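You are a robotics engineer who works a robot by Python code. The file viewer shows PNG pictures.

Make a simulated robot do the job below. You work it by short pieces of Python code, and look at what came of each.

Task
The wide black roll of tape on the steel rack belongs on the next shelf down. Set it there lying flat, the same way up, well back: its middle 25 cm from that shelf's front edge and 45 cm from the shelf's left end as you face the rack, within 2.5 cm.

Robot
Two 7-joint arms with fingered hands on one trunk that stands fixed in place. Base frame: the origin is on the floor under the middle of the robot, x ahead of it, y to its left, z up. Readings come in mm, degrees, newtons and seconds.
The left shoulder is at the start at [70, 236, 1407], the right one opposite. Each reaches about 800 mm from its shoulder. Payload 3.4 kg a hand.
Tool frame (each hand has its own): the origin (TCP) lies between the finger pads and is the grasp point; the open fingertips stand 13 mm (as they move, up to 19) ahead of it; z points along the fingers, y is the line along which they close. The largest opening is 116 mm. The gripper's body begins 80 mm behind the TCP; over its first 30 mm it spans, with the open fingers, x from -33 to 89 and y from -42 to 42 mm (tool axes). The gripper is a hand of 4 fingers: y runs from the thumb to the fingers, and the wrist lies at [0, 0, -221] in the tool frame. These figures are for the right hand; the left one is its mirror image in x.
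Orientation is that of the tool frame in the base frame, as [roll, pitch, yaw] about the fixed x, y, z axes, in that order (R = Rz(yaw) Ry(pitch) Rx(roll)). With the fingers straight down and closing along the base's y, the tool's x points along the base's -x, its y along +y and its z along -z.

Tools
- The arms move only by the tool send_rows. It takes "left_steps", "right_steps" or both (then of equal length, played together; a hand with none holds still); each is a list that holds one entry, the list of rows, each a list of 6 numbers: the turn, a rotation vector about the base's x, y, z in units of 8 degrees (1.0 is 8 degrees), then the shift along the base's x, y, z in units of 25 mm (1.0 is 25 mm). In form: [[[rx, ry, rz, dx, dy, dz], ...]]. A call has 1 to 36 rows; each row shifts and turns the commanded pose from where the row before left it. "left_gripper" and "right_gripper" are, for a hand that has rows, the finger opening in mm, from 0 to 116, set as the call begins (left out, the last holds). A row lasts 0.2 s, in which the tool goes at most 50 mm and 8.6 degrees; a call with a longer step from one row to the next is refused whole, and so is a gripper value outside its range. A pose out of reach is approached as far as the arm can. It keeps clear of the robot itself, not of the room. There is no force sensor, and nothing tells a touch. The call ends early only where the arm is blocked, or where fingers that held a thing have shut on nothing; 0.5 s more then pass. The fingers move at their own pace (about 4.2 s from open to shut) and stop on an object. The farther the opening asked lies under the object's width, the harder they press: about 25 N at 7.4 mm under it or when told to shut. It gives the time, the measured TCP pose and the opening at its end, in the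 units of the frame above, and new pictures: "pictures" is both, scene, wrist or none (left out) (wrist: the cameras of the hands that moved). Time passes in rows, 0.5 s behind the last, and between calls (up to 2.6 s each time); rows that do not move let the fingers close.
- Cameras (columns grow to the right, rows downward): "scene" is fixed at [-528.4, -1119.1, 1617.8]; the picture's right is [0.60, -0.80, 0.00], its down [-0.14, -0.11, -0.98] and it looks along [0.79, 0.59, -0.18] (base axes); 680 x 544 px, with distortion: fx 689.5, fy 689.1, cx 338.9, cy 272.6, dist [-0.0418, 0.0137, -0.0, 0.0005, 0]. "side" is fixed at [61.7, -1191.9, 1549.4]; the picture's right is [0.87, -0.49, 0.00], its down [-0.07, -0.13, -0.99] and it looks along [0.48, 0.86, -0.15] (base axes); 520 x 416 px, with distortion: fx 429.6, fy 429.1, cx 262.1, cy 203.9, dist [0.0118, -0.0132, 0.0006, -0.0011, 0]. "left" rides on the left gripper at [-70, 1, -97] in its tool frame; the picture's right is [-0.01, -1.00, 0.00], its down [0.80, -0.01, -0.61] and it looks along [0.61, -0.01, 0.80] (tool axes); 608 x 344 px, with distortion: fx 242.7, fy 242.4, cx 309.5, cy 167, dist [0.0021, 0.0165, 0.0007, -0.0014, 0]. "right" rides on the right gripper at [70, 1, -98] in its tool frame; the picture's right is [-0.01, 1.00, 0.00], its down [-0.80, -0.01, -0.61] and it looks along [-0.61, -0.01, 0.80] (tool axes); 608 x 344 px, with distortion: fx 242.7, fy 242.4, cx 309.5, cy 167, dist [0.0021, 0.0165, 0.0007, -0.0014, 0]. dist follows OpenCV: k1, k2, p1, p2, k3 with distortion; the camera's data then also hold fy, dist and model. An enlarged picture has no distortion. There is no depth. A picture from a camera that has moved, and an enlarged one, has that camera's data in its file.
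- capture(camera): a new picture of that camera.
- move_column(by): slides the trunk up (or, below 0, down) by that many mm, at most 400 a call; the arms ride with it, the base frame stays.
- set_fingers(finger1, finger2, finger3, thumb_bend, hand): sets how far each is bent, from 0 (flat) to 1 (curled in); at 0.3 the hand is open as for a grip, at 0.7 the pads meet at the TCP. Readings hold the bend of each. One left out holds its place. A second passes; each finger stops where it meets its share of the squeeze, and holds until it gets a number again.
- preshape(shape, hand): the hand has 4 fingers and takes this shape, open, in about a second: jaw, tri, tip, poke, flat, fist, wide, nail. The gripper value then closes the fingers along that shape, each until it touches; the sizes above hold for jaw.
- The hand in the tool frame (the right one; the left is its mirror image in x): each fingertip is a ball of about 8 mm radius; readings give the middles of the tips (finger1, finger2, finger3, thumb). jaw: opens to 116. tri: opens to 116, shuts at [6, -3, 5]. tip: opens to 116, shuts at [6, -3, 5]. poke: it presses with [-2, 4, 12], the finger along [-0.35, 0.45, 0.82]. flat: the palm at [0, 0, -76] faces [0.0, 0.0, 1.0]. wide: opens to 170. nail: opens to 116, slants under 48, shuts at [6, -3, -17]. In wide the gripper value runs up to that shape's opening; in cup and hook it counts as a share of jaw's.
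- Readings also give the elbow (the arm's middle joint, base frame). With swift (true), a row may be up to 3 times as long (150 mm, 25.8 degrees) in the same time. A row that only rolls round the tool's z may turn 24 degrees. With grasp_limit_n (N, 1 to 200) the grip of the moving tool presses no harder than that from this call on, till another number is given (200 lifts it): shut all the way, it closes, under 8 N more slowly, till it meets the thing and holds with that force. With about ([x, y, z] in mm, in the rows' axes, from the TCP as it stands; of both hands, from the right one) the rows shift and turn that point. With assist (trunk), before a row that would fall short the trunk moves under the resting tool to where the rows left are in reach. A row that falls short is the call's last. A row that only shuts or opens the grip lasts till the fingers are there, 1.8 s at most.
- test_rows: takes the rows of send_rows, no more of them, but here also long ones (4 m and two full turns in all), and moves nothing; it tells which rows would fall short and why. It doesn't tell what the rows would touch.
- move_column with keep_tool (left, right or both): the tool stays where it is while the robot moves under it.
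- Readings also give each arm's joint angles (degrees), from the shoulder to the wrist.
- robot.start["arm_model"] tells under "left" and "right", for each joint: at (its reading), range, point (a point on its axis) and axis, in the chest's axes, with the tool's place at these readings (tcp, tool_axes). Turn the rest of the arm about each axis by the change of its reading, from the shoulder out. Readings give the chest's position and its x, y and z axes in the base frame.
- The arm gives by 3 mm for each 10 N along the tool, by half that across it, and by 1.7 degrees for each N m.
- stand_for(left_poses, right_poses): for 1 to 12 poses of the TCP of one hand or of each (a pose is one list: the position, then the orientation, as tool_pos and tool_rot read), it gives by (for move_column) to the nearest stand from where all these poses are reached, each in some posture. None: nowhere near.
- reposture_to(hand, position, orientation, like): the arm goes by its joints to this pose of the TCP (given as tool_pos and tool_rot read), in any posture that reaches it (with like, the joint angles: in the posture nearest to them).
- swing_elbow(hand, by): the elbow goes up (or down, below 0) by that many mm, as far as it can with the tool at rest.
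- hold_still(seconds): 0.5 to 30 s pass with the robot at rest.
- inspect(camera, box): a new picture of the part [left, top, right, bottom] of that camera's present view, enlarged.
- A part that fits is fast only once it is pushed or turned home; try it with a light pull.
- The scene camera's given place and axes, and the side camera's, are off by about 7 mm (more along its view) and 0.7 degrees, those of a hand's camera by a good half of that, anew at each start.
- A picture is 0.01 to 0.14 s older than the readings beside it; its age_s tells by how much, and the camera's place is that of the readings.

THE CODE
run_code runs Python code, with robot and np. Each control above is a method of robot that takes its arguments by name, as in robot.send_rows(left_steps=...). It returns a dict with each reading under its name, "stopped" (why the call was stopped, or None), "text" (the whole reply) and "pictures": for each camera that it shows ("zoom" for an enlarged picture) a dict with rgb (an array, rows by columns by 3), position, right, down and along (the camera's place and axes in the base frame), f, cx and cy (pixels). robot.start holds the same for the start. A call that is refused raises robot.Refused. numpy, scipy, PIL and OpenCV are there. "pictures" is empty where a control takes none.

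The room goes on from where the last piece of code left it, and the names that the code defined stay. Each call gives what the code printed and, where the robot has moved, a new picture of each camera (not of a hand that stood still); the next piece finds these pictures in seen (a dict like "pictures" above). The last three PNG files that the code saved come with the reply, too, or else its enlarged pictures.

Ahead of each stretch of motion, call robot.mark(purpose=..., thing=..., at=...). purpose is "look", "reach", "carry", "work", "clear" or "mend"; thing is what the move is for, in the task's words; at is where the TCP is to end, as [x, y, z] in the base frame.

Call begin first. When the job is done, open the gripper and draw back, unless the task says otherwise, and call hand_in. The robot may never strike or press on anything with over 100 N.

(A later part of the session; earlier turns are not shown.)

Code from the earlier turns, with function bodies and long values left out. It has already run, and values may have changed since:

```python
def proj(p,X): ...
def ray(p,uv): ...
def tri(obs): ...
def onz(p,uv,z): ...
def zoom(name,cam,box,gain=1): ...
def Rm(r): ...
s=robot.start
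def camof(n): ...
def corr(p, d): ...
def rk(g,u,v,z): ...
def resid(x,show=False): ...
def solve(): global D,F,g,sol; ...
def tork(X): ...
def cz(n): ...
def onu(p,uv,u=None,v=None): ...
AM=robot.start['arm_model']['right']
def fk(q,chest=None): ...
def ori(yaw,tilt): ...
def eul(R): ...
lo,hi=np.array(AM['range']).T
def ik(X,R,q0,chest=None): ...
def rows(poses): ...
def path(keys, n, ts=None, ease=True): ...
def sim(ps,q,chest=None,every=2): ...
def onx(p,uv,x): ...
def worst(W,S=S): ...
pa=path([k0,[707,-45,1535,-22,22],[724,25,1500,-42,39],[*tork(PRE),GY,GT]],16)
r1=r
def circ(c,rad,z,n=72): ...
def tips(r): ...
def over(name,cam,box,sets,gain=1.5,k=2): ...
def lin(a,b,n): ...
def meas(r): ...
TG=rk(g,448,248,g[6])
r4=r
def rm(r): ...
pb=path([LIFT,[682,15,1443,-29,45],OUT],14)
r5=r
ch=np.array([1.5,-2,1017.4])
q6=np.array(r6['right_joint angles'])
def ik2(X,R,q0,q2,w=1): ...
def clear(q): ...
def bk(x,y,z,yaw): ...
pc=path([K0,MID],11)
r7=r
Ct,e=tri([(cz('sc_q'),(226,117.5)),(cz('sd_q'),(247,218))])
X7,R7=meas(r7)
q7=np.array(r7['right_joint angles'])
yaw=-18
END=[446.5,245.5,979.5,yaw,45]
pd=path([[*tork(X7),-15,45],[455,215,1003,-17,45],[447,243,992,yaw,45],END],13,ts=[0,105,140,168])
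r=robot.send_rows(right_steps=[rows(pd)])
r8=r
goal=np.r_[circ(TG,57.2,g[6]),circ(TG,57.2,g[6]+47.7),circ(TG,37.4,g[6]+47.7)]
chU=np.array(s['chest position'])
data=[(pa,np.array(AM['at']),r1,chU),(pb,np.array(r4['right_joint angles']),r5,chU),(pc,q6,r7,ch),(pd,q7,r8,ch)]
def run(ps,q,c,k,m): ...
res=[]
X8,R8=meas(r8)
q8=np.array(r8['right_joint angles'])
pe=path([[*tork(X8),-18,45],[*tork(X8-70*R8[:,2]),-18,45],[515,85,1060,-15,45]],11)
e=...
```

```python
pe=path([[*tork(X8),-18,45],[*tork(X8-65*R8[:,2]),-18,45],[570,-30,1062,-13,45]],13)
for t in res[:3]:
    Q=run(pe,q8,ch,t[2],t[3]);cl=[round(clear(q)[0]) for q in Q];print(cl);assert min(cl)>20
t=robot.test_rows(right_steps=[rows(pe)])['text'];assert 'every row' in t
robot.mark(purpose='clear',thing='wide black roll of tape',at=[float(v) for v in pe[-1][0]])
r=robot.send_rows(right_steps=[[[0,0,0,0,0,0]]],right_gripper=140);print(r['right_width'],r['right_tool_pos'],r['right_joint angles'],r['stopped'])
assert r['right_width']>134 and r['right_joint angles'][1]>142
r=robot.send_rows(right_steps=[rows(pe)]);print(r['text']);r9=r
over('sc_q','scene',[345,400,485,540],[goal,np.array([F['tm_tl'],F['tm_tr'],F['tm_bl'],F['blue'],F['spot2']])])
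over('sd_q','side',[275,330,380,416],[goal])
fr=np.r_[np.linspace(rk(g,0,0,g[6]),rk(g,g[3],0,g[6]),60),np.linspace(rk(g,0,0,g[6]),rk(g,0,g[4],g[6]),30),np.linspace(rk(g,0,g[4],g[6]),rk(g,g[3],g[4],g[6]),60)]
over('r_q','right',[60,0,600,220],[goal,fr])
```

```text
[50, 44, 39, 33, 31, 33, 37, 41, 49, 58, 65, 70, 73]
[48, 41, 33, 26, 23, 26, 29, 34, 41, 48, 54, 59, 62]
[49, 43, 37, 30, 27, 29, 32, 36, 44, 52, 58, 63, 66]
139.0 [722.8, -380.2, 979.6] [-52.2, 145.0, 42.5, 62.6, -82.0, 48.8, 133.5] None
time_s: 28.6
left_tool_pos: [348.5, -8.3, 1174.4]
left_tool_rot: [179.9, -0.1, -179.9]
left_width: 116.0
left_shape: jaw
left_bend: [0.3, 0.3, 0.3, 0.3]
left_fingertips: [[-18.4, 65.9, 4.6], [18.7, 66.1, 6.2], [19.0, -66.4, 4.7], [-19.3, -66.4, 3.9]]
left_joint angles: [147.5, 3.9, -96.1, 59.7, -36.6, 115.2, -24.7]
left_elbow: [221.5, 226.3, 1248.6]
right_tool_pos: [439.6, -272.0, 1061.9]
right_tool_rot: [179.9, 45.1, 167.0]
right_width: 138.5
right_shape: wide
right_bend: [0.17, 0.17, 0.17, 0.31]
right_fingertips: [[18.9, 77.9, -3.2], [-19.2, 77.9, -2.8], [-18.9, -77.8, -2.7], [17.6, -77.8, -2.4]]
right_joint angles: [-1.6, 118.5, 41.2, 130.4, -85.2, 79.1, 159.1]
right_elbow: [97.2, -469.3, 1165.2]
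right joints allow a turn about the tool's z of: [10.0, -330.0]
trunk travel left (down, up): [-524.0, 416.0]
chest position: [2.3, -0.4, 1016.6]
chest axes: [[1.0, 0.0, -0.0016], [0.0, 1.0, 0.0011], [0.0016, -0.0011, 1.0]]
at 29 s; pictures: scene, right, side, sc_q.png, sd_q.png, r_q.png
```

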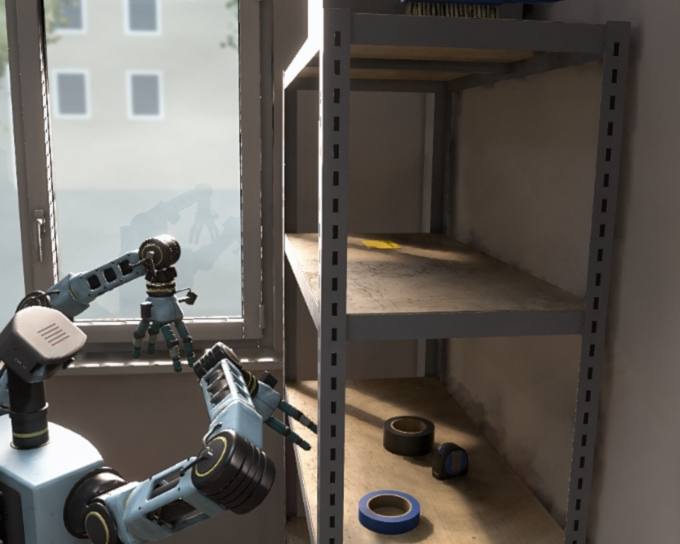

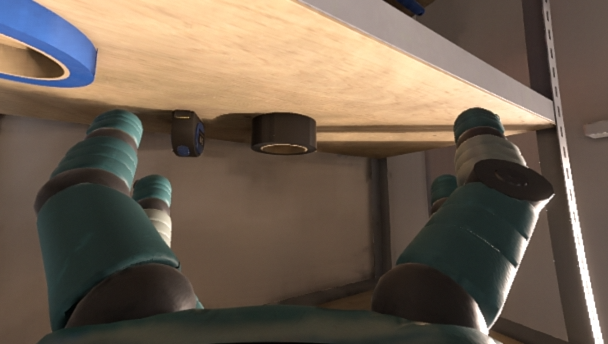

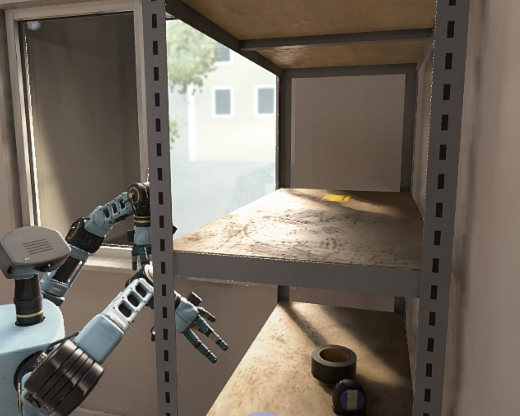

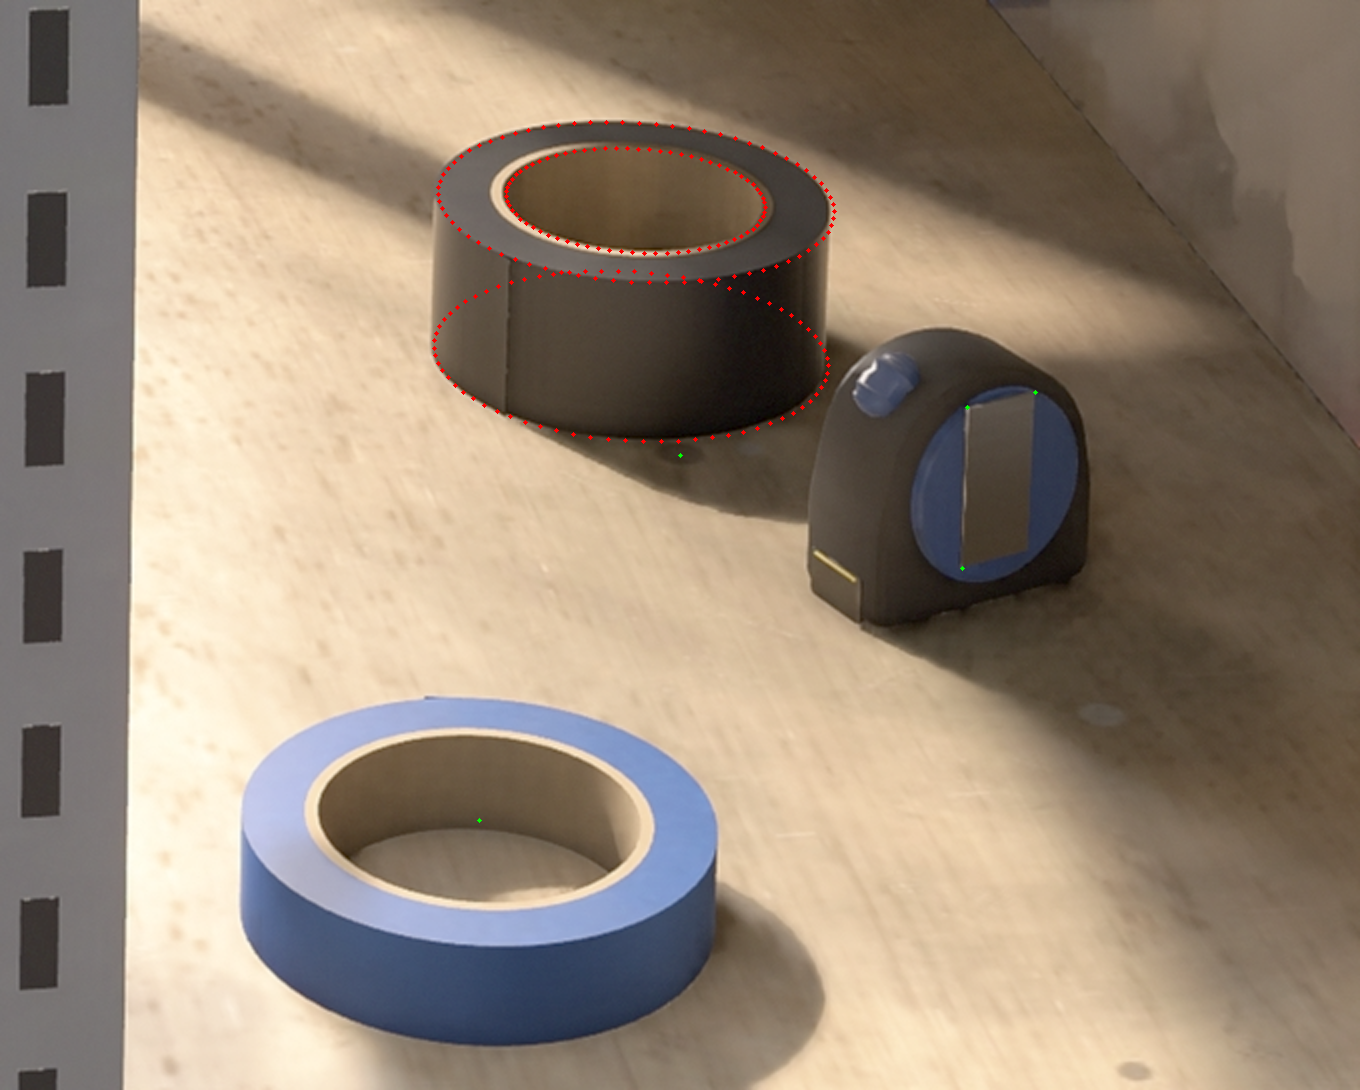

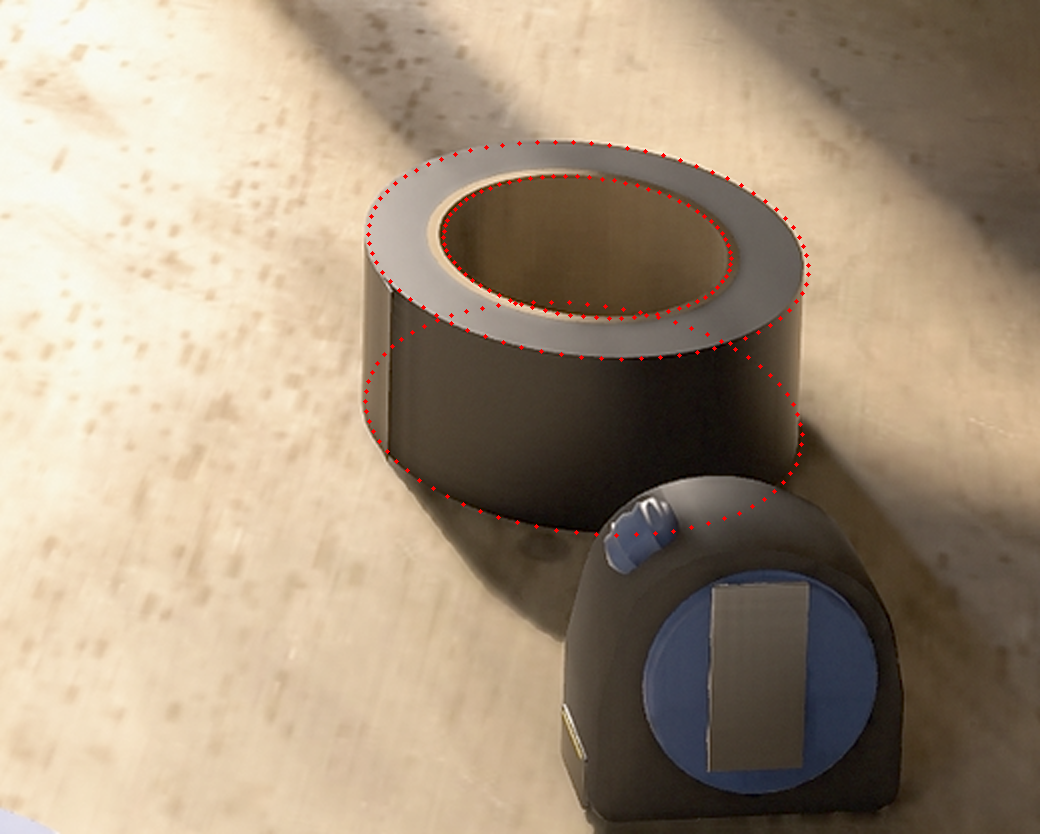

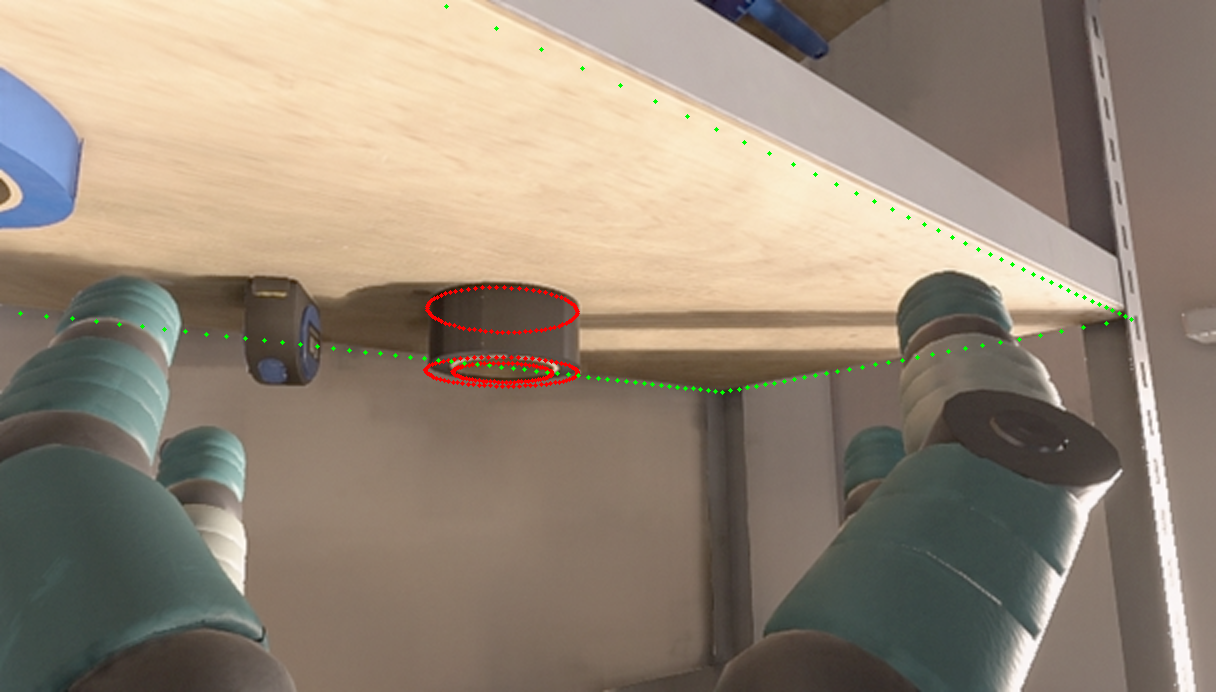

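Request:
hand_in()

```text
Handed in.
```

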